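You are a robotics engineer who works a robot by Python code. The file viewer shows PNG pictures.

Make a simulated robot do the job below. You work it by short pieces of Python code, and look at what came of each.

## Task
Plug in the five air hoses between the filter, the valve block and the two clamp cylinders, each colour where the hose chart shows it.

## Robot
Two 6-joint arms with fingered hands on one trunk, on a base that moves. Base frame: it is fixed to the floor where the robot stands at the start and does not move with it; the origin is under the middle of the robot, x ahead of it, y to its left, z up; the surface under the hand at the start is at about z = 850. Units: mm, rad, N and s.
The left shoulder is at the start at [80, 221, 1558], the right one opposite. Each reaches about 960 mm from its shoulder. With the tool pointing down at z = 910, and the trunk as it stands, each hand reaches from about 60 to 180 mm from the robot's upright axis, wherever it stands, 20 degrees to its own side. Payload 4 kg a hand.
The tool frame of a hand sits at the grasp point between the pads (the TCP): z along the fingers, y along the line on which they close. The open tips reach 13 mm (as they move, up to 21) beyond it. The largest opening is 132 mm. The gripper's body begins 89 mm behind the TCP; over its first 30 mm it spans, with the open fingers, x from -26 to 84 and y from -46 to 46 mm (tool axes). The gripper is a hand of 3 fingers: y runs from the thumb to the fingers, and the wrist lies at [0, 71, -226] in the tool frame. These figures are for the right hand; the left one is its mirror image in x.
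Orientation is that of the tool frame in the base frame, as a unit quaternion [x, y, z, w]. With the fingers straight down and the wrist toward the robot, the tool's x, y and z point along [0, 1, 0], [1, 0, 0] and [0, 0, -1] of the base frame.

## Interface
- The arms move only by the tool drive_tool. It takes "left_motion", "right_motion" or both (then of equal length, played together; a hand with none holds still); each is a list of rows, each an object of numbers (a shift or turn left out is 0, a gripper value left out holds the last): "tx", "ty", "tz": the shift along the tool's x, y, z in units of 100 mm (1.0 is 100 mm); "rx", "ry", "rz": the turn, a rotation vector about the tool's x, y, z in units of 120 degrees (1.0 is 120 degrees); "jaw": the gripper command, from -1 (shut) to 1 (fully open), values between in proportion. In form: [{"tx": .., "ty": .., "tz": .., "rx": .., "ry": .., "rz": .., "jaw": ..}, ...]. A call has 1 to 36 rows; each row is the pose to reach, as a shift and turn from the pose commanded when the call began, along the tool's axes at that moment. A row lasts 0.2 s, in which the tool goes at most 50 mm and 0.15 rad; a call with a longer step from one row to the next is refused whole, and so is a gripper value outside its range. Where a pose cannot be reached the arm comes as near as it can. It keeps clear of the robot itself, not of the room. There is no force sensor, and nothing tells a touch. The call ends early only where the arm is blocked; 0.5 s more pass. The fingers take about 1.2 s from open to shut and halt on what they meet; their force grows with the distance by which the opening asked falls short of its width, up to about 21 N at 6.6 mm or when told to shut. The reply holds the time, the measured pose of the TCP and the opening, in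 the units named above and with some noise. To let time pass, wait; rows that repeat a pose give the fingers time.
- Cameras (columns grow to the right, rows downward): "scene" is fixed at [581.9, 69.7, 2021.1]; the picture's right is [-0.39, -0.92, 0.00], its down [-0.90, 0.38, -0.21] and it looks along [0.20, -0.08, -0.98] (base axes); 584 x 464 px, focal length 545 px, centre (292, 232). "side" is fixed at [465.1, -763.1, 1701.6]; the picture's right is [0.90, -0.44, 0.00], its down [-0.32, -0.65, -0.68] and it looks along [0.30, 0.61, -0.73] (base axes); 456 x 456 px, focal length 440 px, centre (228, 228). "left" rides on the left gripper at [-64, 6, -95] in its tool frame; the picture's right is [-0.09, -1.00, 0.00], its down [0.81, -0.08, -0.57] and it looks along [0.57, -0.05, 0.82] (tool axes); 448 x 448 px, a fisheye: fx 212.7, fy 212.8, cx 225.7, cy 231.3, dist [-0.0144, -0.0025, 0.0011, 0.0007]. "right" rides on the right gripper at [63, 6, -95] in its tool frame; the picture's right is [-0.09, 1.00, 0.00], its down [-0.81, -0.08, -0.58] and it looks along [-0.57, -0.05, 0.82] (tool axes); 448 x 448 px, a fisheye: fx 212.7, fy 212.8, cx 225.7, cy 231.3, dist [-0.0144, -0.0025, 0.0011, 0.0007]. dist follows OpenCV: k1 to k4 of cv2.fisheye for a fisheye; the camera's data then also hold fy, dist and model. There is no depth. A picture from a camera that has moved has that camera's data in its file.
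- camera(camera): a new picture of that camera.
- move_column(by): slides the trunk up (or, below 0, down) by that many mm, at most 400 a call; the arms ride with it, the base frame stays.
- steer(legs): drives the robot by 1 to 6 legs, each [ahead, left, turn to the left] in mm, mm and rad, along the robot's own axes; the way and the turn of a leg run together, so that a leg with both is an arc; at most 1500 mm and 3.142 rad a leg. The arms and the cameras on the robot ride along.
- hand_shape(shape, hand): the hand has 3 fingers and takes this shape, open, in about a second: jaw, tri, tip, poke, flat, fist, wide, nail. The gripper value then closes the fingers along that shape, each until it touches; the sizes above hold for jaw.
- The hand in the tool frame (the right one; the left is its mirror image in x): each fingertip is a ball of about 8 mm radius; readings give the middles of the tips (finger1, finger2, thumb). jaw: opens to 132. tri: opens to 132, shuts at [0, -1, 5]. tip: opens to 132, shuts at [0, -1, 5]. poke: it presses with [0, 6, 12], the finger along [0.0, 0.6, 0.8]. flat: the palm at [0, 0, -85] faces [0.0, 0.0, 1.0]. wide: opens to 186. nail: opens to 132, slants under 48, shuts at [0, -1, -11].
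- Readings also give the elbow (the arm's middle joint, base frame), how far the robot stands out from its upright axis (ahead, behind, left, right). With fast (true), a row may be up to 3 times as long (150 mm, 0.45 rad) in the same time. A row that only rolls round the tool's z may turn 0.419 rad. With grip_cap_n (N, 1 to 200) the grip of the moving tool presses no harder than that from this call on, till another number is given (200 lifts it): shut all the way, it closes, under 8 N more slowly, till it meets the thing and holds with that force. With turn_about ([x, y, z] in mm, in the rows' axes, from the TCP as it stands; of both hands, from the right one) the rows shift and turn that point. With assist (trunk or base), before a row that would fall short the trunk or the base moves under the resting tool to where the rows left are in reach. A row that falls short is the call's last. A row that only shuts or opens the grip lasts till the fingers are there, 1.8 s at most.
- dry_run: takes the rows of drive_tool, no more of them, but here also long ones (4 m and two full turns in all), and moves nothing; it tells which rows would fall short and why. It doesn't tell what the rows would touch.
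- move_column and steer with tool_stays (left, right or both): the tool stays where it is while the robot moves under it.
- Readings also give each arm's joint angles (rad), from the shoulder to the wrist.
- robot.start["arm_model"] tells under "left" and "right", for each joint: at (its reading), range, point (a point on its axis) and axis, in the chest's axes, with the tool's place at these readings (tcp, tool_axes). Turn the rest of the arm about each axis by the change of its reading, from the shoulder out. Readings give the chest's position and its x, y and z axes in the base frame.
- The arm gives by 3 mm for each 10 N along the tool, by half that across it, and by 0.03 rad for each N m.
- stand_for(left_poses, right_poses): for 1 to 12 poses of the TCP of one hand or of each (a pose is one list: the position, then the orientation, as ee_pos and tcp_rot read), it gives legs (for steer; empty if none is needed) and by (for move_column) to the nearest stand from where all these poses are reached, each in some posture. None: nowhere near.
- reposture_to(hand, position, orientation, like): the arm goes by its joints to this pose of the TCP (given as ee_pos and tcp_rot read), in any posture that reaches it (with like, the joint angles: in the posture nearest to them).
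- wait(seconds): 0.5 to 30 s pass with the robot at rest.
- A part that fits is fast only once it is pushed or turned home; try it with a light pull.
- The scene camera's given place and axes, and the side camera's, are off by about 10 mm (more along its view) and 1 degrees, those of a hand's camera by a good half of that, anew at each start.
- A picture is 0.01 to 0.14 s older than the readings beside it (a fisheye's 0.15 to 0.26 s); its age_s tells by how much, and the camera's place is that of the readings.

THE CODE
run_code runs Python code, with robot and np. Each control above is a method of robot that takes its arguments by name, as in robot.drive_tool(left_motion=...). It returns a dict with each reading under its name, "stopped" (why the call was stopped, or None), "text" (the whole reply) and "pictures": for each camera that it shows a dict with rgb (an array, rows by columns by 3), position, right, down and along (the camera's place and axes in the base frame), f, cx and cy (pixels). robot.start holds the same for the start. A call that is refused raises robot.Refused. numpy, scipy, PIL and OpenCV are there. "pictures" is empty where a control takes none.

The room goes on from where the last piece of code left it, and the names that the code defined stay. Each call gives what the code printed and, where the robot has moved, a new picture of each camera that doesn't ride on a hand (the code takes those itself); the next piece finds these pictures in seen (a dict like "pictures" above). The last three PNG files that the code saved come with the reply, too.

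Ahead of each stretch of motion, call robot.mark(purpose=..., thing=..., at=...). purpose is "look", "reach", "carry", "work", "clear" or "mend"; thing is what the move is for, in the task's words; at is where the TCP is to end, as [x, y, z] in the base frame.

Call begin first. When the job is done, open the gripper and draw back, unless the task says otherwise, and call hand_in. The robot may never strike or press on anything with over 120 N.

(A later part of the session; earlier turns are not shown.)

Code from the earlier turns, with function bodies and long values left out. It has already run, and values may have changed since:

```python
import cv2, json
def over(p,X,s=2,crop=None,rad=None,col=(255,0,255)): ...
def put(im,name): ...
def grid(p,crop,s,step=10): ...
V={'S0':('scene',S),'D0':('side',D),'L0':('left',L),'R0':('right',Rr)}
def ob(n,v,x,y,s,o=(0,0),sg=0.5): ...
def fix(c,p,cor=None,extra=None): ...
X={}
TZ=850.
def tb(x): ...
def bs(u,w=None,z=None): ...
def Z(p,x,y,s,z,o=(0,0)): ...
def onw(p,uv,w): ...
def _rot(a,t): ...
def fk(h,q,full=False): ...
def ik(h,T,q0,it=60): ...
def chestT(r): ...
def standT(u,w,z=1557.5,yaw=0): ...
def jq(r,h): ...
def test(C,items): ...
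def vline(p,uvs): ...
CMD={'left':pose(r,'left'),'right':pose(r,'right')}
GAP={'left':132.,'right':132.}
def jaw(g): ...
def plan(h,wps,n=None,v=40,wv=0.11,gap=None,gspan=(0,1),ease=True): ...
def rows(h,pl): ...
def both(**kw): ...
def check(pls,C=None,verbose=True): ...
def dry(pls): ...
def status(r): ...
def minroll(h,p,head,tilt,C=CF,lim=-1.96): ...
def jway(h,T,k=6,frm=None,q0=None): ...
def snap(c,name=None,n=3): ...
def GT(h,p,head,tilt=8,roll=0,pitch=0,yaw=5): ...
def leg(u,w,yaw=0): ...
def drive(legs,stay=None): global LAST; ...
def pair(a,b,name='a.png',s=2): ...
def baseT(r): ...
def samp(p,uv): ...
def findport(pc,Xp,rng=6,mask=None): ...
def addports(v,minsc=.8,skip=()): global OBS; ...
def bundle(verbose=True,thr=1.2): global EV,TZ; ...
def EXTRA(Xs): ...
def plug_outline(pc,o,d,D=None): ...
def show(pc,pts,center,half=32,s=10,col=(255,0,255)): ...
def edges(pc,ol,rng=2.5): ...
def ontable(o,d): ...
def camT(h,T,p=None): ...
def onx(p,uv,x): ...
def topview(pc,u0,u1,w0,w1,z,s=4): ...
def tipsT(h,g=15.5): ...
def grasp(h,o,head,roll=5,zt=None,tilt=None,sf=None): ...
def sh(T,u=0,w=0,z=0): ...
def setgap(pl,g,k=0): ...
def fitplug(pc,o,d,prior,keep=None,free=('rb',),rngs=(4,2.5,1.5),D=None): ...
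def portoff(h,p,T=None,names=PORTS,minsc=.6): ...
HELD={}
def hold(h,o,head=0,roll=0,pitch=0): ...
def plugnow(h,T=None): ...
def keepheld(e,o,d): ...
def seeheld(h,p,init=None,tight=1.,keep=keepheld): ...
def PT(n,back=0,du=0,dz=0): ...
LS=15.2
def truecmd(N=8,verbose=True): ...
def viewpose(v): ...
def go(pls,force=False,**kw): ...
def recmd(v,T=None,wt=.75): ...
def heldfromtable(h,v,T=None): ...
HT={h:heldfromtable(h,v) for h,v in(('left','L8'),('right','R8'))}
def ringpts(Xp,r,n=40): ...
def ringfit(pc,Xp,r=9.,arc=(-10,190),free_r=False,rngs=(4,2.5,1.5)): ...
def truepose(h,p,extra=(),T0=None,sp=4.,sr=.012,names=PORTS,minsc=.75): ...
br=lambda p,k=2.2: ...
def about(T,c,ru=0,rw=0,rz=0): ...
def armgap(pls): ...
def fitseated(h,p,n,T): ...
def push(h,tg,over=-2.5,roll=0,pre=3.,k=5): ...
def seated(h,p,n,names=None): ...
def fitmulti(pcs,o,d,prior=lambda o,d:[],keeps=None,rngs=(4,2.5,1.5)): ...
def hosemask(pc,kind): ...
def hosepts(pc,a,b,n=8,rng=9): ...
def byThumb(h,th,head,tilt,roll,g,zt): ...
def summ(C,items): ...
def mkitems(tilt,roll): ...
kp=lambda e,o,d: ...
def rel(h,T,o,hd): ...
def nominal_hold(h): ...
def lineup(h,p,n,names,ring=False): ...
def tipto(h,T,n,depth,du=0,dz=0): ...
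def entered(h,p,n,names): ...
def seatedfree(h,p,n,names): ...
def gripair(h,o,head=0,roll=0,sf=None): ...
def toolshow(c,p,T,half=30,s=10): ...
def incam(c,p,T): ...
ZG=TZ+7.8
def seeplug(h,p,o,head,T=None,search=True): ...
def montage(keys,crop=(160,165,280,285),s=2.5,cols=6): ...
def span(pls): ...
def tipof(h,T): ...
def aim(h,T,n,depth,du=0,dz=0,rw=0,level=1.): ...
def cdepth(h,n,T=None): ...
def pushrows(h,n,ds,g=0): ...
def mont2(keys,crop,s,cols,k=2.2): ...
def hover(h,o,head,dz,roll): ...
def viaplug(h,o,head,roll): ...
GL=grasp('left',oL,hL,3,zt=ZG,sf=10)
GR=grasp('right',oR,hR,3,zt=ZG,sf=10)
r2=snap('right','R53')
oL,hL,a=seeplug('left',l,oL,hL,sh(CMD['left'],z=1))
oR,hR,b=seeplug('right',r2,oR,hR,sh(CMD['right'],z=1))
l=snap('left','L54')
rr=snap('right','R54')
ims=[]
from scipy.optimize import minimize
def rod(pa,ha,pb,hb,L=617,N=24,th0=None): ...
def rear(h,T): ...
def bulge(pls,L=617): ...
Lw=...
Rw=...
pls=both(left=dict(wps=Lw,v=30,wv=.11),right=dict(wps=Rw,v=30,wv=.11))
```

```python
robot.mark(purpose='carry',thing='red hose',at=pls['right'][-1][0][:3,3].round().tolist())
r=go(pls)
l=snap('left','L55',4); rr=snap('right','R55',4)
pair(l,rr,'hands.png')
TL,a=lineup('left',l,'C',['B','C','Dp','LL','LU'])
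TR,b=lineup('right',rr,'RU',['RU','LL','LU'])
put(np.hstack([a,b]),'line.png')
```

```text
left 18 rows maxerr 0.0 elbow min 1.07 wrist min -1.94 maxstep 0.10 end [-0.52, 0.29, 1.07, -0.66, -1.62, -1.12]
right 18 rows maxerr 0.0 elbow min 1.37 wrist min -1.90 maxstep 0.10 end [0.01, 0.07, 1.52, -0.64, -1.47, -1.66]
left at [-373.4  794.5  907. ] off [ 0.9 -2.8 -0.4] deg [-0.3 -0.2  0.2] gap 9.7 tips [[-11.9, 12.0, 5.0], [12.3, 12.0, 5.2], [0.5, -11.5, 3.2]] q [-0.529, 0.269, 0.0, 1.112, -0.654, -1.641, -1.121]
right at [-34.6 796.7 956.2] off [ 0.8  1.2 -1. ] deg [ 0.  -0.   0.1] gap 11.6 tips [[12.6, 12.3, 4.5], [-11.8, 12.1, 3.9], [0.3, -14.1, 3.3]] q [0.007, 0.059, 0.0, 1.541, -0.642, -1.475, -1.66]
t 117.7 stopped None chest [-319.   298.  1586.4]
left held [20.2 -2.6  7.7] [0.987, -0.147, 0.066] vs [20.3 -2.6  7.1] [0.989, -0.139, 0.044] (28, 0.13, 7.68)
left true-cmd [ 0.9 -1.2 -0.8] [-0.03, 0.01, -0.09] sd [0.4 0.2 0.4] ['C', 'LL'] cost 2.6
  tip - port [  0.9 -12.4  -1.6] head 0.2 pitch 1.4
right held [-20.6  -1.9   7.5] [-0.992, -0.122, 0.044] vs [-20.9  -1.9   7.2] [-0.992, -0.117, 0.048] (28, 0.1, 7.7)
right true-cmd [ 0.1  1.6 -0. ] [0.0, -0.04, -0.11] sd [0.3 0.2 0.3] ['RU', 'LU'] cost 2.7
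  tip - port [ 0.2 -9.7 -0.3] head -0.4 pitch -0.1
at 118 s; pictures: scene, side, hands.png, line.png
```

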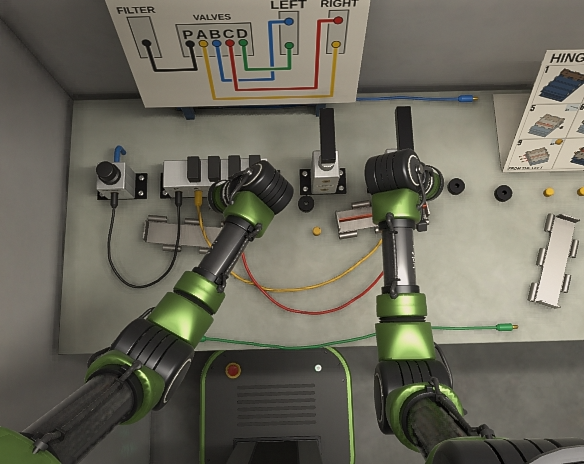

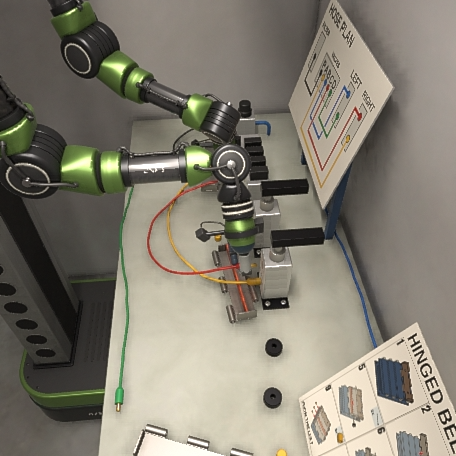

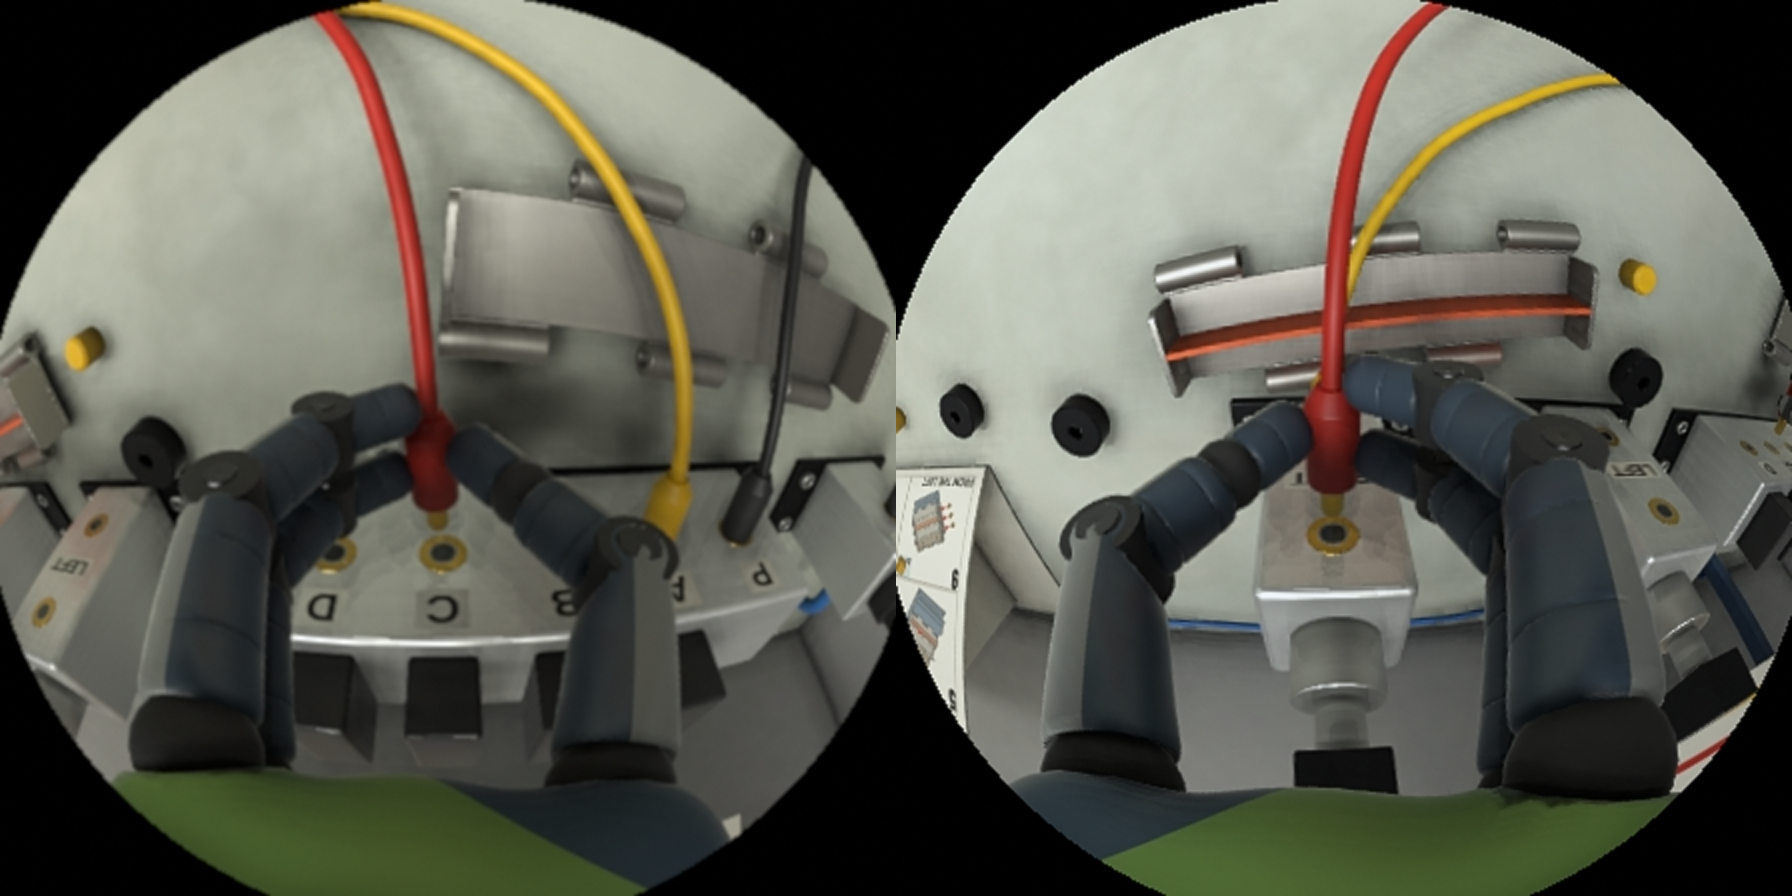

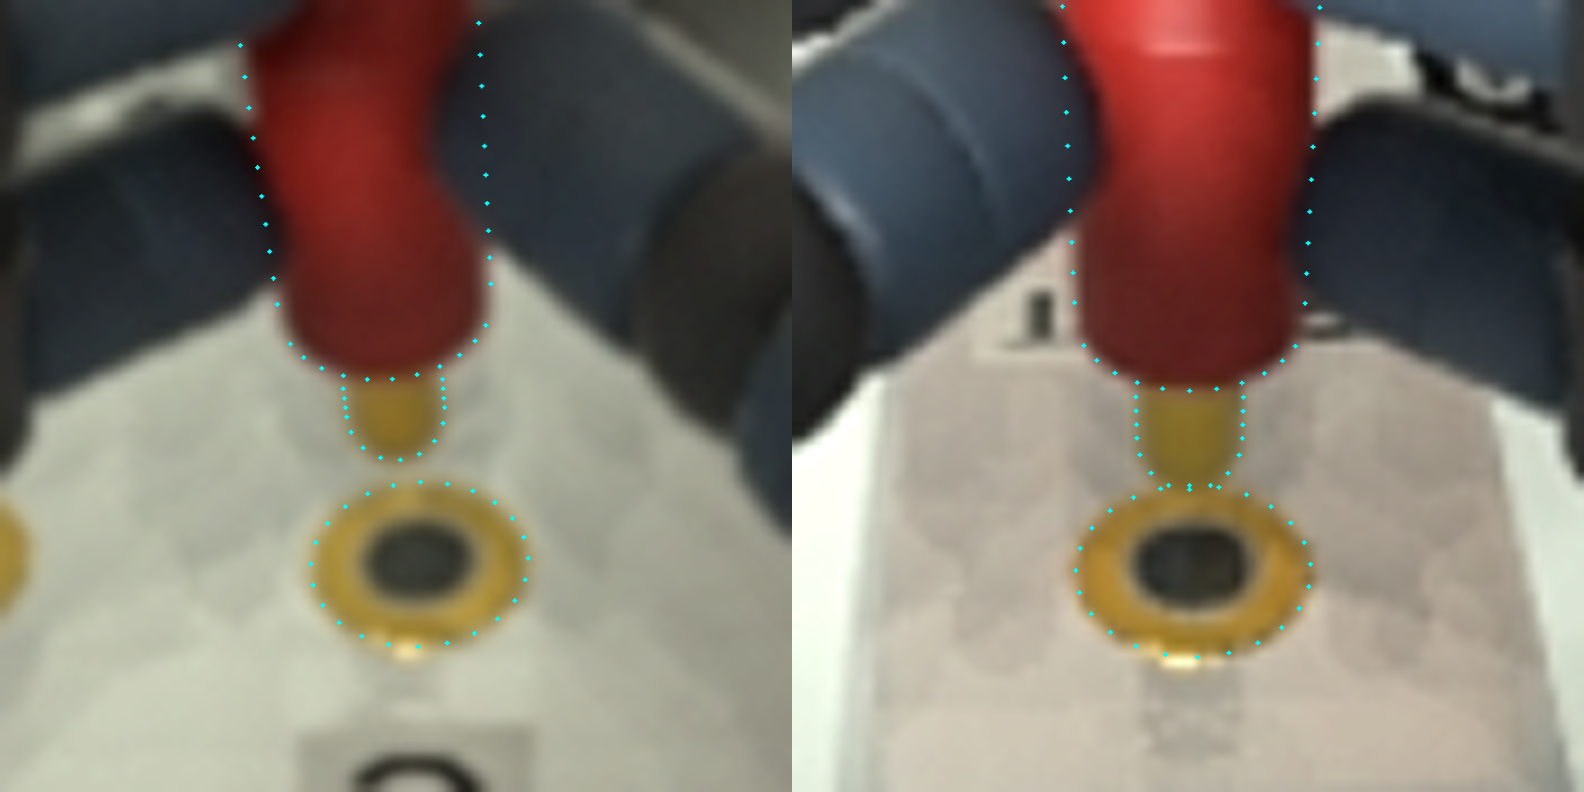

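```python
CL=aim('left',TL,'C',-3,level=.7);CR=aim('right',TR,'RU',4.5)
robot.mark(purpose='work',thing='red hose plugs into port C and RIGHT upper port',at=sh(CR,w=10)[:3,3].round().tolist())
r=go({'left':[(sh(CL,w=-6),0),(sh(CL,w=-3.5),0),(sh(CL,w=-1.5),0),(CL,0)],'right':[(sh(CR,w=-10),0),(sh(CR,w=-6),0),(sh(CR,w=-3),0),(CR,0)]})
l=snap('left','L56',4); rr=snap('right','R56',4)
H0=HELD['left']
TL,a=lineup('left',l,'C',['B','C','Dp','LL','LU'],ring=True);HELD['left']=H0;print('with the earlier hold',tb(tipof('left',TL)-X['C']))
TR2,b=entered('right',rr,'RU',['RU','LL','LU'])
put(np.hstack([cv2.resize(a,(800,800)),b]),'line.png')
```

```text
left 4 rows maxerr 0.0 elbow min 1.08 wrist min -1.62 maxstep 0.01 end [-0.51, 0.29, 1.08, -0.67, -1.61, -1.12]
right 4 rows maxerr 0.0 elbow min 1.48 wrist min -1.47 maxstep 0.01 end [0.01, 0.1, 1.48, -0.64, -1.46, -1.66]
left at [-375.4  808.2  908.3] off [-0.   1.6 -0.1] deg [-0.2 -0.2 -0.1] gap 9.7 tips [[-11.9, 12.0, 5.0], [12.3, 12.0, 5.2], [0.5, -11.5, 3.2]] q [-0.517, 0.283, 0.0, 1.096, -0.667, -1.616, -1.126]
right at [-35.  810.7 956.9] off [ 0.4  1.  -0.7] deg [ 0.  -0.   0.2] gap 11.7 tips [[12.6, 12.3, 4.5], [-11.8, 12.1, 3.9], [0.3, -14.1, 3.3]] q [0.009, 0.096, 0.0, 1.499, -0.641, -1.466, -1.663]
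t 119.1 stopped None chest [-319.1  298.  1586.4]
left held [19.6 -2.1  6.3] [0.995, -0.081, -0.06] vs [20.3 -2.6  7.1] [0.989, -0.139, 0.044] (18, 0.18, 7.77)
left true-cmd [0.1 0.6 0.8] [0.01, 0.14, -0.14] sd [0.4 0.2 0.4] ['C', 'LL'] cost 2.5
  tip - port [ 0.6 -2.1  4.9] head -3.9 pitch -6.8
with the earlier hold [-0.8 -1.1  1.6]
right true-cmd [ 0.2  1.1 -0.3] [-0.02, 0.03, 0.08] sd [0.4 0.2 0.4] ['RU', 'LL', 'LU'] cost 0.4
  commanded depth 2.9; tip - port (as held before) [ 0.   4.  -0.3] finger gaps [38.  13.8 22.6]
at 120 s; pictures: scene, side, line.png
```

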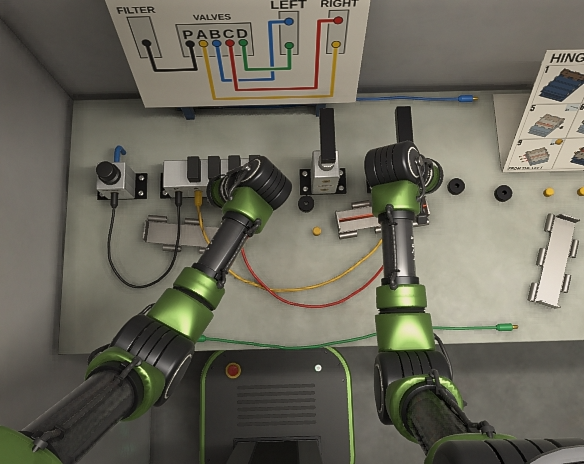

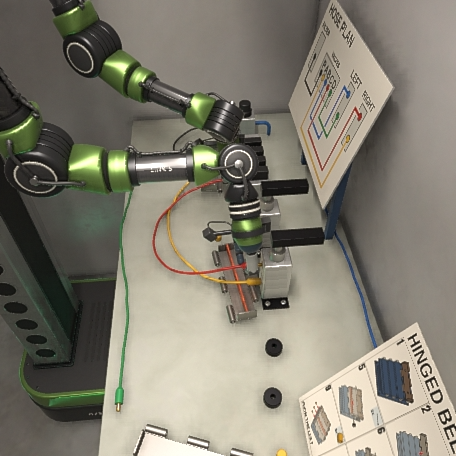

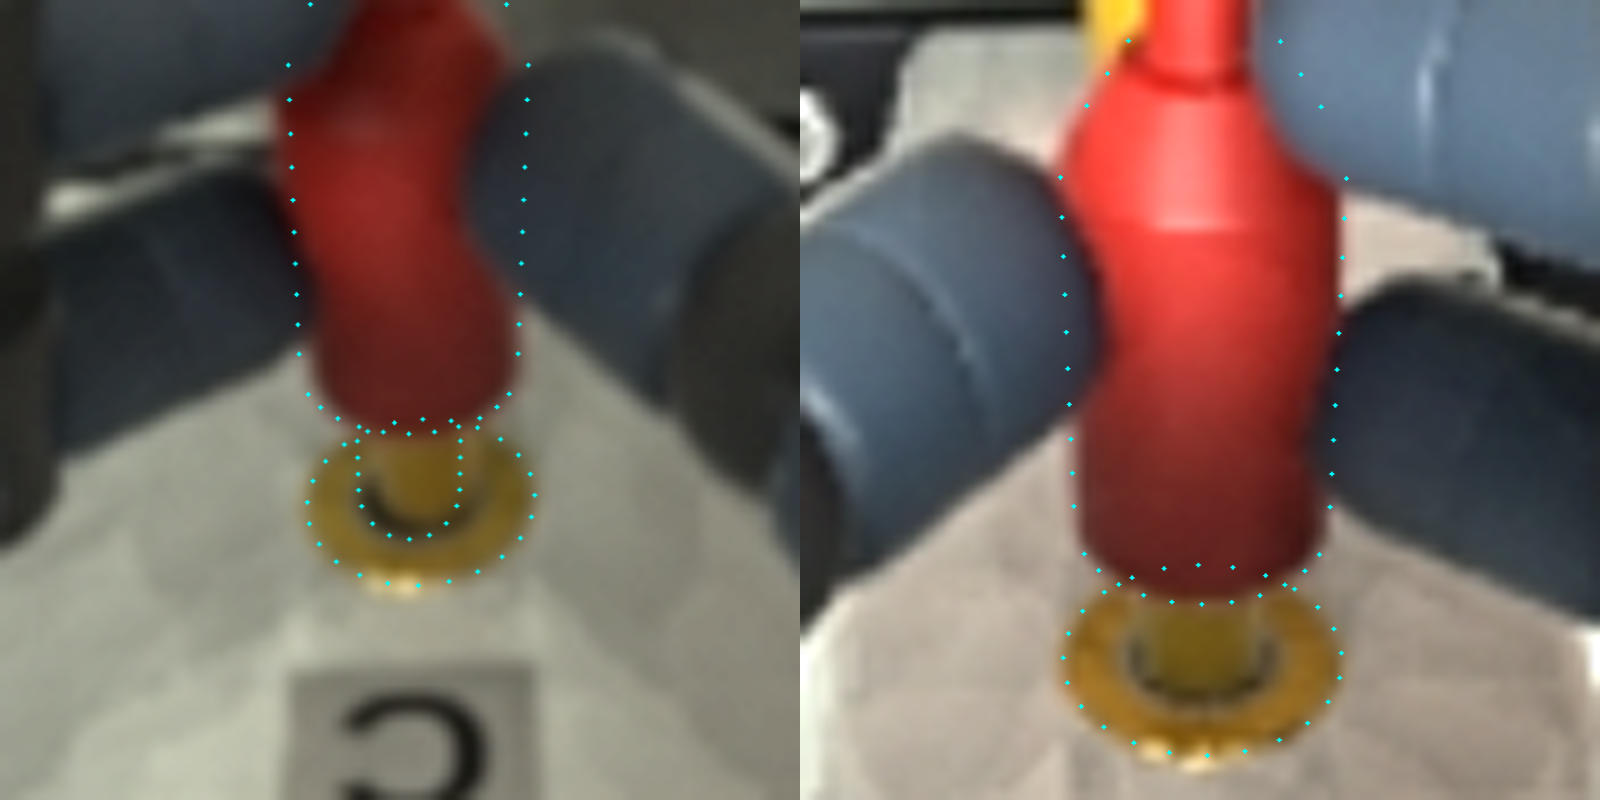

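```python
CL=tipto('left',TL,'C',4.5,du=-.1,dz=.3)
pl=[(sh(CL,w=d),0) for d in(-5.2,-3.5,-1.5,0,0,0,0)]
pr=[(sh(T,z=dz),g) for (T,g),dz in zip(pushrows('right','RU',[6,9.5,13,16.5,20,23.5,23.5]),[0,0,.3,.6,.8,.8,.8])]
r=go({'left':pl,'right':pr})
l=snap('left','L57',4); rr=snap('right','R57',4)
TL2,a=entered('left',l,'C',['B','C','Dp','LL','LU'])
TR2,b=entered('right',rr,'RU',['RU','LL','LU'])
put(np.hstack([a,b]),'line.png')
```

```text
left 7 rows maxerr 0.0 elbow min 1.05 wrist min -1.61 maxstep 0.01 end [-0.51, 0.31, 1.05, -0.67, -1.6, -1.11]
right 7 rows maxerr 0.0 elbow min 1.41 wrist min -1.46 maxstep 0.01 end [0.01, 0.16, 1.41, -0.64, -1.46, -1.65]
left at [-375.   811.1  907.8] off [-0.4 -1.1  0.7] deg [-0.2 -0.1 -0.1] gap 9.7 tips [[-11.9, 12.0, 5.0], [12.3, 12.0, 5.2], [0.5, -11.5, 3.2]] q [-0.51, 0.305, 0.0, 1.056, -0.667, -1.6, -1.121]
right at [-34.4 822.2 957.2] off [ 1.  -8.1 -1.2] deg [-0.9  0.1  0.3] gap 11.5 tips [[12.6, 12.3, 4.5], [-11.8, 12.1, 3.9], [0.4, -12.8, 1.8]] q [0.009, 0.148, 0.0, 1.428, -0.642, -1.463, -1.662]
t 123.7 stopped None chest [-318.1  293.5 1587.1]
left true-cmd [ 0.1 -0.7  0.7] [-0.22, 0.05, -0.36] sd [0.5 0.3 0.5] ['C', 'LL'] cost 2.2
  commanded depth 3.9; tip - port (as held before) [0.  3.2 0.1] finger gaps [38.1 14.2 22.4]
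right true-cmd [  0.6 -10.6  -2.4] [-0.84, 0.18, 0.01] sd [0.3 0.2 0.4] ['RU', 'LL', 'LU'] cost 3.7
  commanded depth 23.5; tip - port (as held before) [ 0.4 12.8 -2.1] finger gaps [29.2  5.  14. ]
at 124 s; pictures: scene, side, line.png
```

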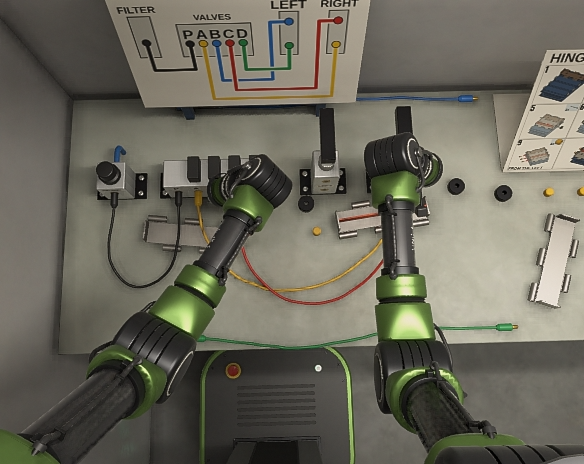

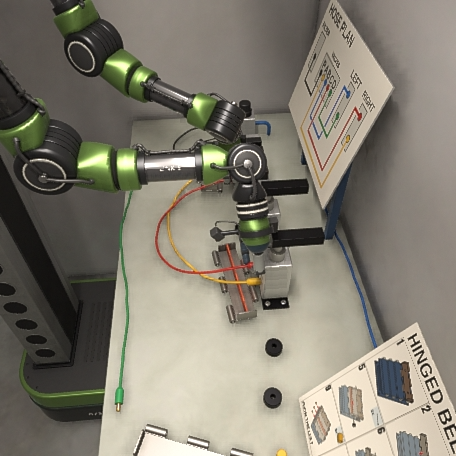

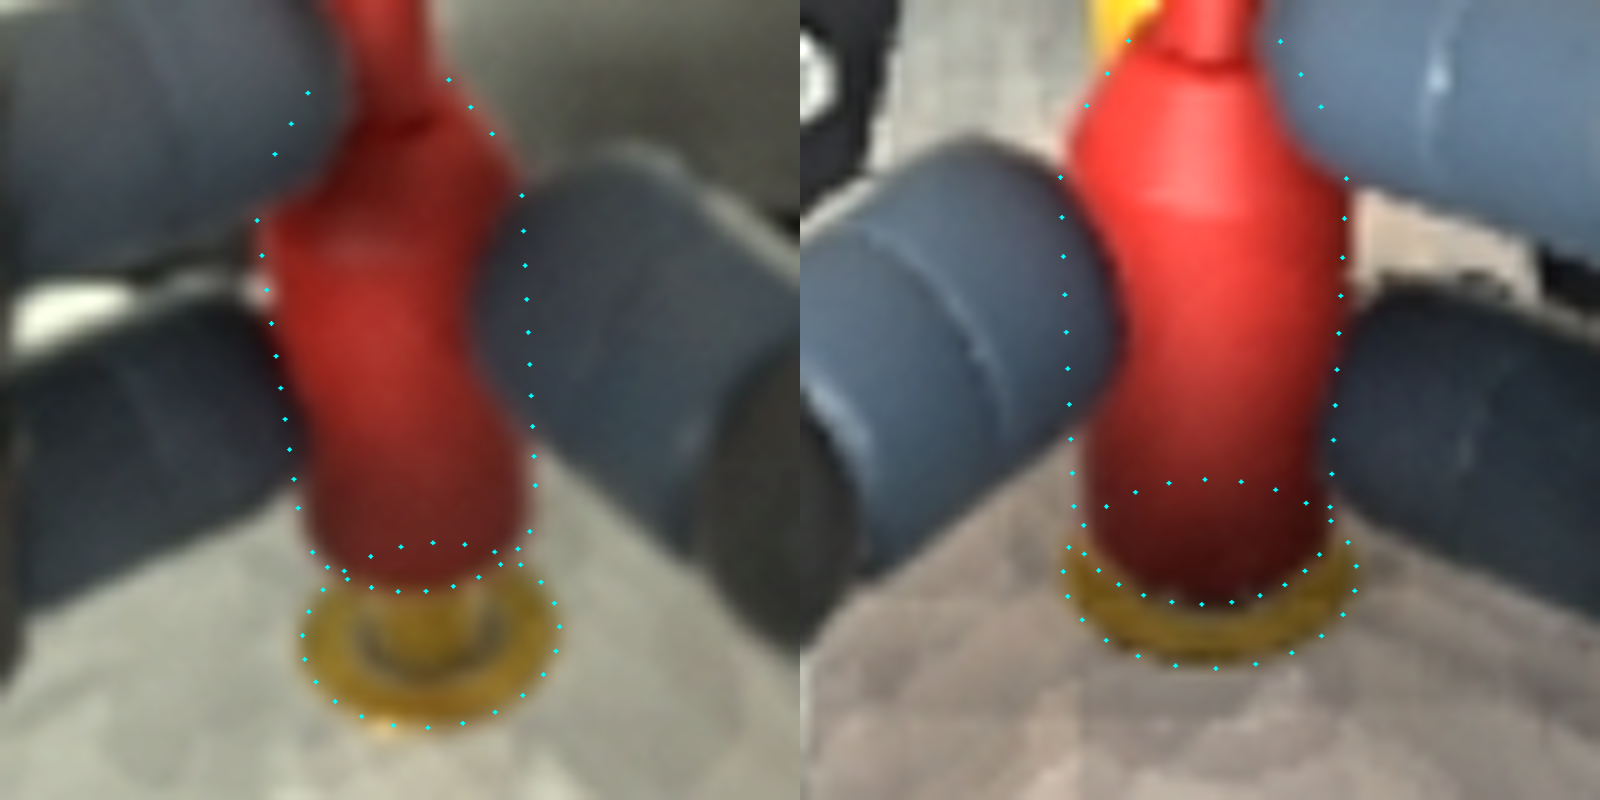

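```python
pr=[(sh(T,z=dz),g) for (T,g),dz in zip(pushrows('right','RU',[24.5,24.5,20,15,12,11.3,11]),[1.5,1.6,.8,0,-.5,-.6,-.6])]
pl=[(sh(T,z=dz),g) for (T,g),dz in zip(pushrows('left','C',[4.5,6,9.5,13,16.5,20,23]),[0,0,0,0,.3,.5,.6])]
r=go({'left':pl,'right':pr})
l=snap('left','L58',4); rr=snap('right','R58',4)
TL2,a=entered('left',l,'C',['B','C','Dp','LL','LU'])
TR2,b=entered('right',rr,'RU',['RU','LL','LU'])
put(np.hstack([a,b]),'line.png')
```

```text
left 7 rows maxerr 0.0 elbow min 0.94 wrist min -1.59 maxstep 0.02 end [-0.49, 0.38, 0.94, -0.67, -1.55, -1.11]
right 7 rows maxerr 0.0 elbow min 1.40 wrist min -1.46 maxstep 0.02 end [0.0, 0.14, 1.44, -0.64, -1.46, -1.65]
left at [-376.1  823.6  907.9] off [-1.5 -7.8  0.2] deg [-1.   0.  -0.2] gap 9.9 tips [[-11.9, 12.0, 5.0], [11.7, 13.0, 4.2], [0.5, -11.5, 3.2]] q [-0.496, 0.349, 0.0, 0.991, -0.665, -1.585, -1.131]
right at [-35.1 821.  958.1] off [0.2 3.2 0.3] deg [0.4 0.1 0.1] gap 11.5 tips [[12.6, 12.3, 4.5], [-11.8, 12.1, 3.9], [-0.3, -12.5, 2.5]] q [0.007, 0.126, 0.0, 1.463, -0.641, -1.456, -1.655]
t 125.6 stopped None chest [-319.3  294.3 1585.7]
left true-cmd [-0.5 -7.4 -0.5] [-1.05, 0.21, -0.39] sd [0.4 0.3 0.5] ['C', 'LL'] cost 1.5
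  commanded depth 23.0; tip - port (as held before) [-0.5 15.5 -1. ] finger gaps [25.8  2.6 10. ]
right true-cmd [0.2 4.9 1.2] [0.37, -0.18, 0.35] sd [0.3 0.2 0.4] ['RU', 'LL', 'LU'] cost 5.7
  commanded depth 11.0; tip - port (as held before) [-0.1 15.9  1.6] finger gaps [26.1  2.  10.2]
at 126 s; pictures: scene, side, line.png
```

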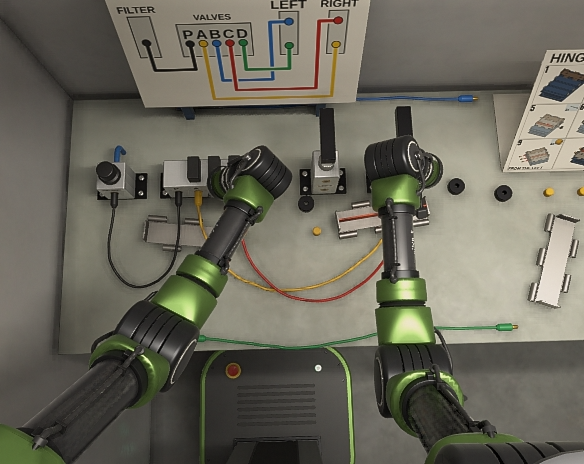

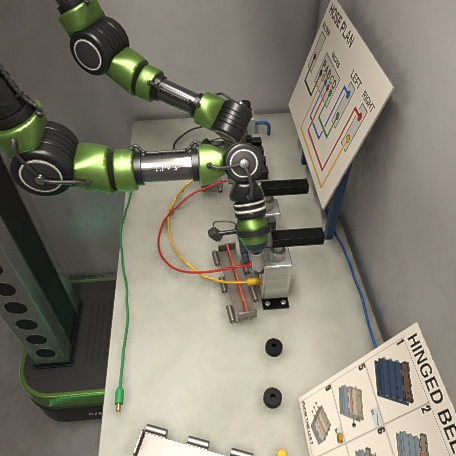

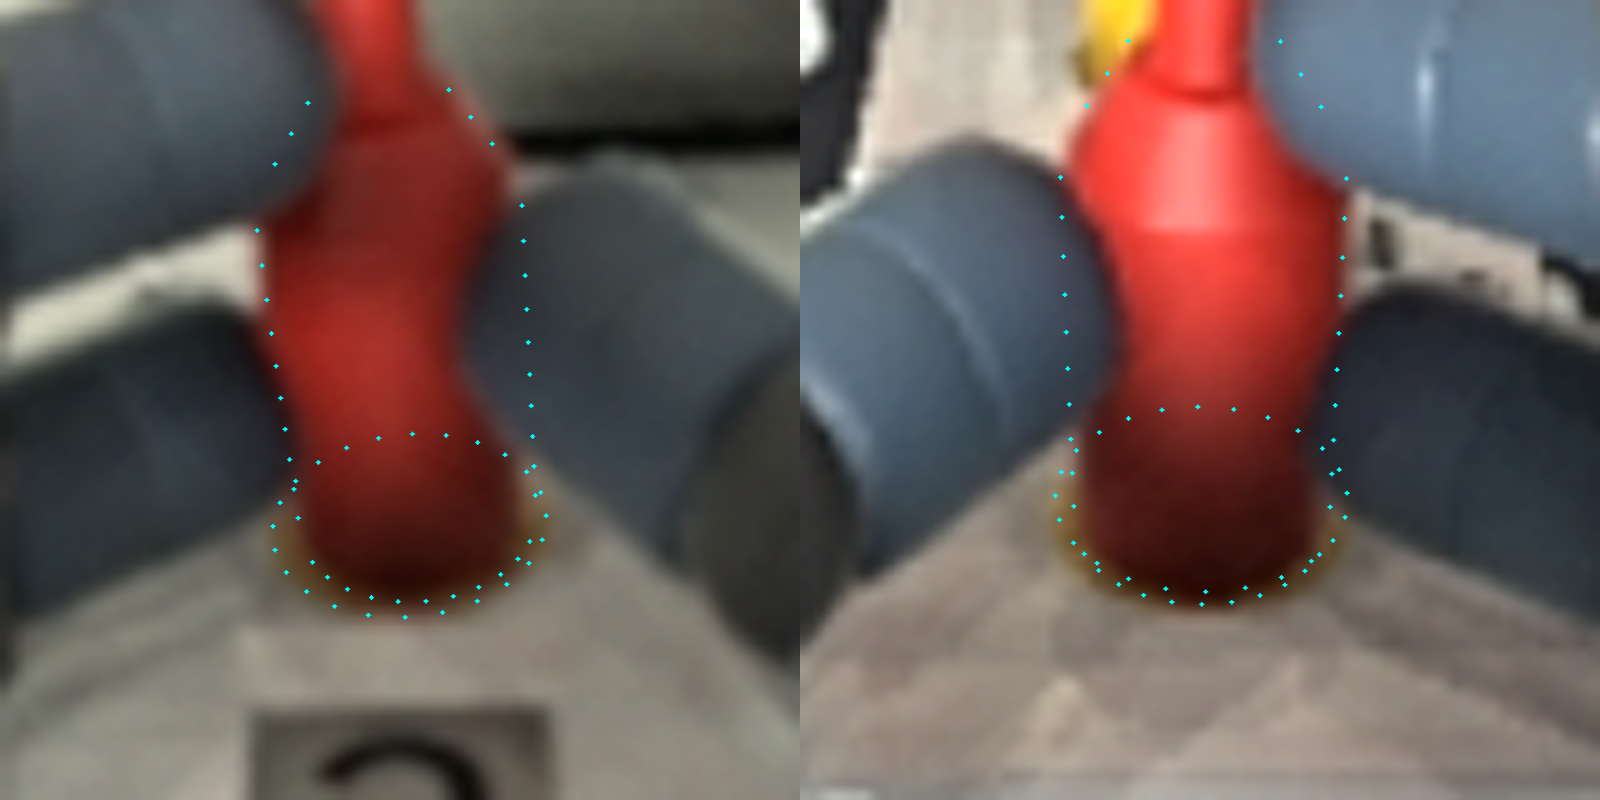

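```python
pl=[(sh(T,z=dz),g) for (T,g),dz in zip(pushrows('left','C',[18.5,14,11.3]),[-.3,-.6,-.6])]
pr=pushrows('right','RU',[12,13,13.3])
r=go({'left':pl,'right':pr})
l=snap('left','L59',4)
TL2,a=entered('left',l,'C',['B','C','Dp','LL','LU'])
put(a,'line.png')
s=snap('scene','S5',6)
put(np.vstack([topview(fix('scene',V['S4'][1]),-530,-390,490,580,859,6)[:540],topview(fix('scene',s),110,250,490,580,859,6)[:540]]),'top3.png')
```

```text
left 3 rows maxerr 0.0 elbow min 0.96 wrist min -1.58 maxstep 0.02 end [-0.5, 0.34, 1.0, -0.67, -1.58, -1.11]
right 3 rows maxerr 0.0 elbow min 1.44 wrist min -1.46 maxstep 0.00 end [0.01, 0.14, 1.44, -0.64, -1.46, -1.65]
left at [-374.8  821.9  907.8] off [-0.2  2.3  0.7] deg [-0.1 -0.1  0. ] gap 9.9 tips [[-11.9, 12.0, 5.0], [11.6, 12.7, 5.0], [0.5, -11.5, 3.2]] q [-0.504, 0.325, 0.0, 1.031, -0.67, -1.59, -1.119]
right at [-36.3 821.1 957.1] off [-1.   1.  -0.7] deg [-0.   0.1  0. ] gap 12.1 tips [[12.6, 12.3, 4.5], [-11.8, 12.1, 3.9], [-0.3, -12.5, 2.5]] q [0.007, 0.124, 0.0, 1.466, -0.642, -1.461, -1.658]
t 126.8 stopped None chest [-319.4  297.2 1587.4]
left true-cmd [0.1 2.7 0.5] [-0.11, 0.11, -0.15] sd [0.4 0.3 0.5] ['C', 'LL'] cost 2.1
  commanded depth 11.3; tip - port (as held before) [-0.  14.  -0.1] finger gaps [27.3  4.2 11.7]
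at 127 s; pictures: scene, side, line.png, top3.png
```

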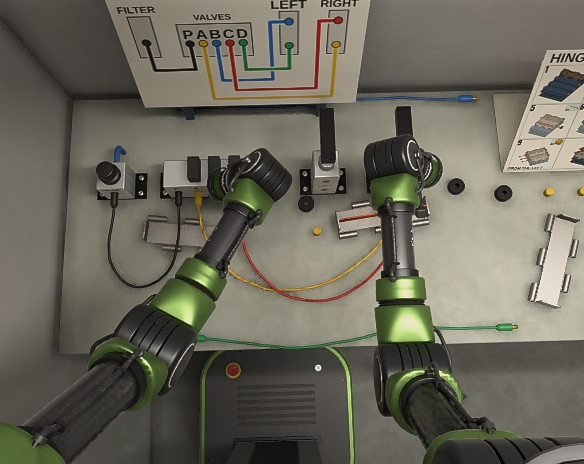

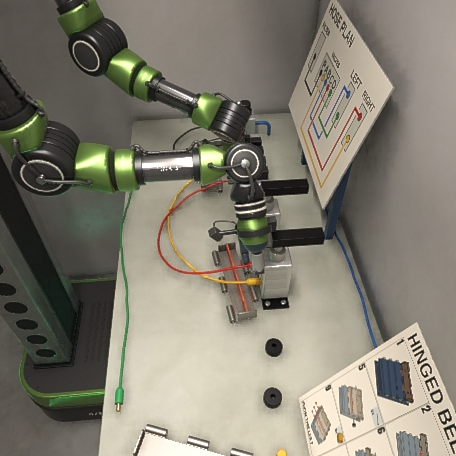

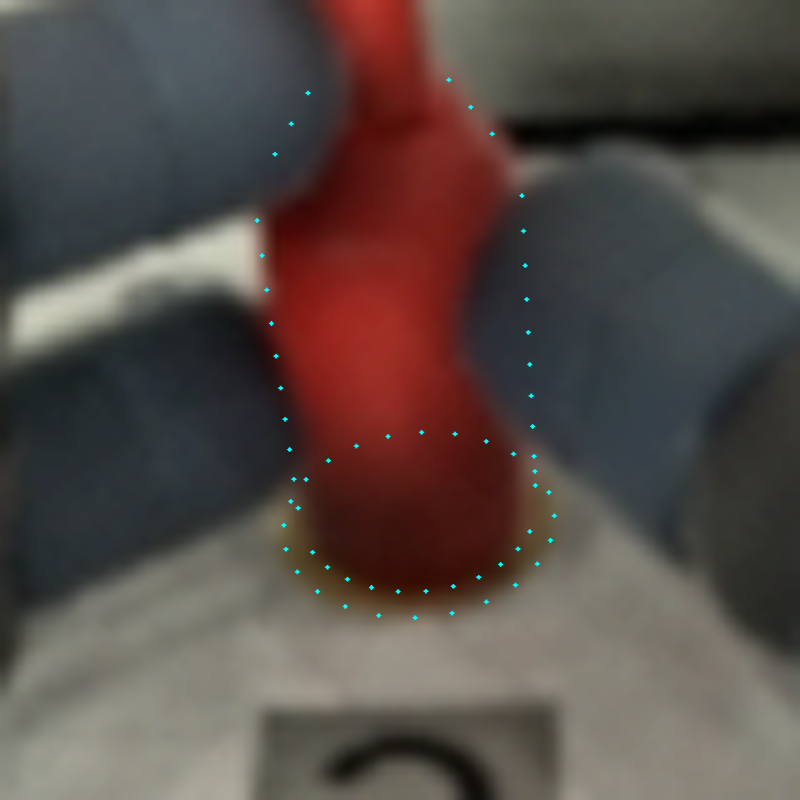

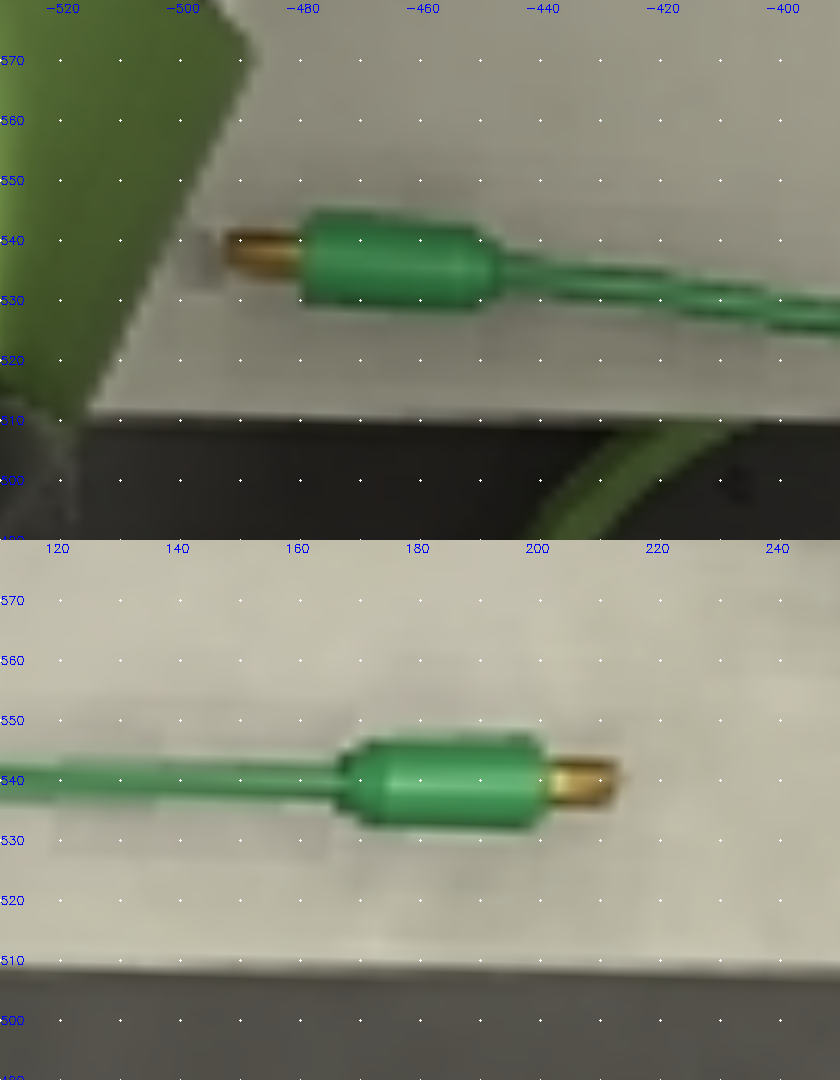

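```python
oL=np.array([-478,537,TZ+7.8]);oR=np.array([198.5,538,TZ+7.8])
GL=hover('left',oL,86.5,18,9);GR=hover('right',oR,-89.5,18,3)
L0=sh(CMD['left'],w=2);R0=CMD['right'].copy()
Lw=[sh(L0,w=-1,z=12),sh(L0,w=-12,z=32),viaplug('left',(-392,760,940),18,7),viaplug('left',(-445,630,915),56,15),GL]
Rw=[sh(R0,w=-3,z=12),sh(R0,u=3,w=-14,z=29),viaplug('right',(10,775,980),-16,9),viaplug('right',(130,630,925),-60,9),GR]
p1={'left':[(L0,0),(L0,24)],'right':[(R0,24),(R0,24)]}
def planfrom(st_,gp,**kw):
    sv=dict(CMD);sg=dict(GAP);CMD.update(st_);GAP.update(gp)
    try: return both(**kw)
    finally: CMD.update(sv);GAP.update(sg)
pls=planfrom({'left':L0,'right':R0},{'left':24,'right':24},left=dict(wps=Lw,v=38,wv=.125,gap=27,gspan=(.3,.6)),right=dict(wps=Rw,v=38,wv=.125,gap=27,gspan=(.3,.6)))
pls={h:p1[h]+pls[h] for h in pls}
check(pls);dry(pls);print(armgap(pls))
for k in range(len(pls['left'])): print(k,tb(pls['left'][k][0][:3,3]),tb(pls['right'][k][0][:3,3]))
t={'left':[(grasp('left',oL,86.5,3,zt=ZG,sf=10),26)],'right':[(grasp('right',oR,-89.5,3,zt=ZG,sf=10),26)]};check(t);dry(t)
```

```text
left 18 rows maxerr 0.0 elbow min 0.99 wrist min -1.95 maxstep 0.18 end [-0.49, -0.38, 1.74, 0.12, -1.9, 0.36]
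right 18 rows maxerr 0.0 elbow min 1.44 wrist min -1.73 maxstep 0.12 end [0.84, -0.07, 1.45, -0.56, -1.73, -0.93]
every row is in reach
left fingertips at the last pose, as now bent (base frame): [[670.0, 211.0, 879.0], [683.0, 231.0, 881.0], [656.0, 233.0, 878.0]]
right fingertips at the last pose, as now bent (base frame): [[449.0, -355.0, 877.0], [443.0, -378.0, 878.0], [422.0, -360.0, 878.0]]
[83, 83, 83, 100, 131, 160, 186, 214, 239, 255, 268, 275, 277, 275, 275, 279, 284, 287]
0 [-374.6  821.7  907.1] [-35.4 820.1 957.8]
1 [-374.6  821.7  907.1] [-35.4 820.1 957.8]
2 [-374.6  819.7  923.3] [-35.1 815.7 973.5]
3 [-376.   793.7  941.8] [-24.  790.9 986.5]
4 [-379.   772.8  943.7] [-11.6 774.6 985.9]
5 [-382.4  754.9  944.4] [  1.  759.  984.9]
6 [-387.   734.9  944.6] [ 16.6 738.4 982.5]
7 [-393.2  712.9  942.9] [ 33.1 716.9 976.5]
8 [-400.5  691.   939.3] [ 50.1 695.3 968.1]
9 [-408.4  669.2  934.4] [ 67.3 673.8 958. ]
10 [-416.5  647.8  928.6] [ 84.4 652.6 947.2]
11 [-424.2  626.9  922.5] [101.1 631.8 936.3]
12 [-431.3  606.9  916.4] [117.1 611.8 926.2]
13 [-438.   587.6  909.4] [132.6 592.4 915.9]
14 [-444.4  569.4  901.4] [147.6 573.8 905. ]
15 [-450.5  552.   892.8] [162.1 555.8 893.8]
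16 [-454.8  539.7  886.1] [172.7 542.7 885.2]
17 [-456.5  534.9  883.3] [176.9 537.5 881.7]
left 1 rows maxerr 0.0 elbow min 1.61 wrist min -1.94 maxstep 0.00 end [-0.44, -0.3, 1.61, 0.14, -1.94, 0.31]
right 1 rows maxerr 0.0 elbow min 1.38 wrist min -1.68 maxstep 0.00 end [0.85, -0.05, 1.38, -0.56, -1.68, -0.9]
every row is in reach
left fingertips at the last pose, as now bent (base frame): [[671.0, 212.0, 858.0], [683.0, 232.0, 860.0], [656.0, 234.0, 860.0]]
right fingertips at the last pose, as now bent (base frame): [[449.0, -355.0, 859.0], [443.0, -379.0, 860.0], [422.0, -360.0, 860.0]]
at 127 s; pictures: scene, side
```

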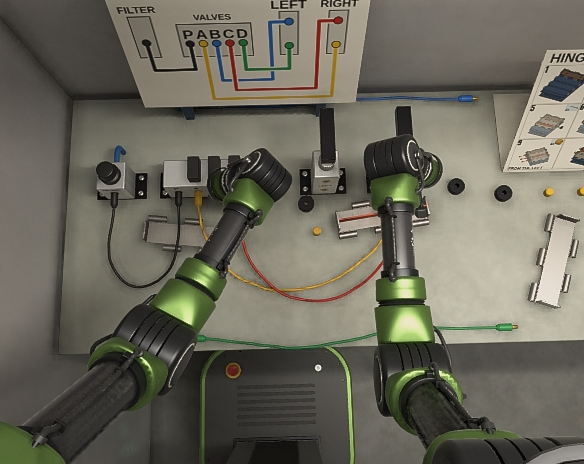

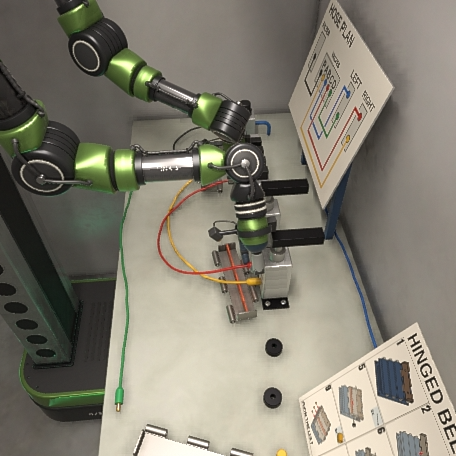

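```python
robot.mark(purpose='clear',thing='red hose plugs',at=sh(R0,w=-30,z=30)[:3,3].round().tolist())
r=go({h:pls[h][:2] for h in pls},quiet=True)
l0=snap('left','L60',3);rr=snap('right','R60',3)
robot.mark(purpose='reach',thing='green hose plugs',at=GR[:3,3].round().tolist())
r=go({h:pls[h][2:] for h in pls})
l=snap('left','L61'); r2=snap('right','R61')
pair(l,r2,'hands.png')
oL,hL,a=seeplug('left',l,oL,86.5);oR,hR,b=seeplug('right',r2,oR,-89.5)
rel('left',CMD['left'],oL,hL);rel('right',CMD['right'],oR,hR)
put(np.vstack([np.hstack([a,b]),mont2(['L60','R60'],(180,190,260,270),8,2,1.8)]),'line.png')
```

```text
left 2 rows maxerr 0.0 elbow min 0.99 wrist min -1.58 maxstep 0.00 end [-0.5, 0.34, 0.99, -0.67, -1.58, -1.11]
right 2 rows maxerr 0.0 elbow min 1.44 wrist min -1.46 maxstep 0.00 end [0.01, 0.14, 1.44, -0.64, -1.46, -1.65]
left 16 rows maxerr 0.0 elbow min 1.09 wrist min -1.95 maxstep 0.18 end [-0.49, -0.38, 1.75, 0.12, -1.9, 0.36]
right 16 rows maxerr 0.0 elbow min 1.46 wrist min -1.73 maxstep 0.12 end [0.84, -0.07, 1.46, -0.56, -1.73, -0.93]
left at [-457.2  536.3  883.7] off [-0.7  1.4  0.4] deg [-0.4  0.   0. ] gap 26.5 tips [[-11.9, 20.7, 5.2], [12.7, 20.5, 4.4], [-0.1, -23.0, 3.6]] q [-0.487, -0.384, 0.0, 1.749, 0.126, -1.904, 0.363]
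right at [176.5 536.5 881.1] off [-0.4 -1.1 -0.6] deg [ 0.2  0.1 -0.3] gap 26.4 tips [[11.3, 20.9, 4.7], [-12.1, 22.1, 4.5], [0.1, -23.3, 4.4]] q [0.853, -0.077, 0.0, 1.464, -0.557, -1.73, -0.939]
t 132.0 stopped None chest [-318.9  295.3 1586.8]
left plug [-478.   534.5  858.9] head 85.4 (45, 0.14, 7.54)
right plug [199.7 538.3 858.9] head -90.2 (46, 0.09, 7.77)
  tips s [34.8 10.3 19.3] left [-22.4 -24.   19.9] up [21.6 24.  17.4]
  tips s [36.2 13.1 19.9] left [ 18.8  22.6 -23.8] up [18.4 20.  17.3]
at 132 s; pictures: scene, side, hands.png, line.png
```

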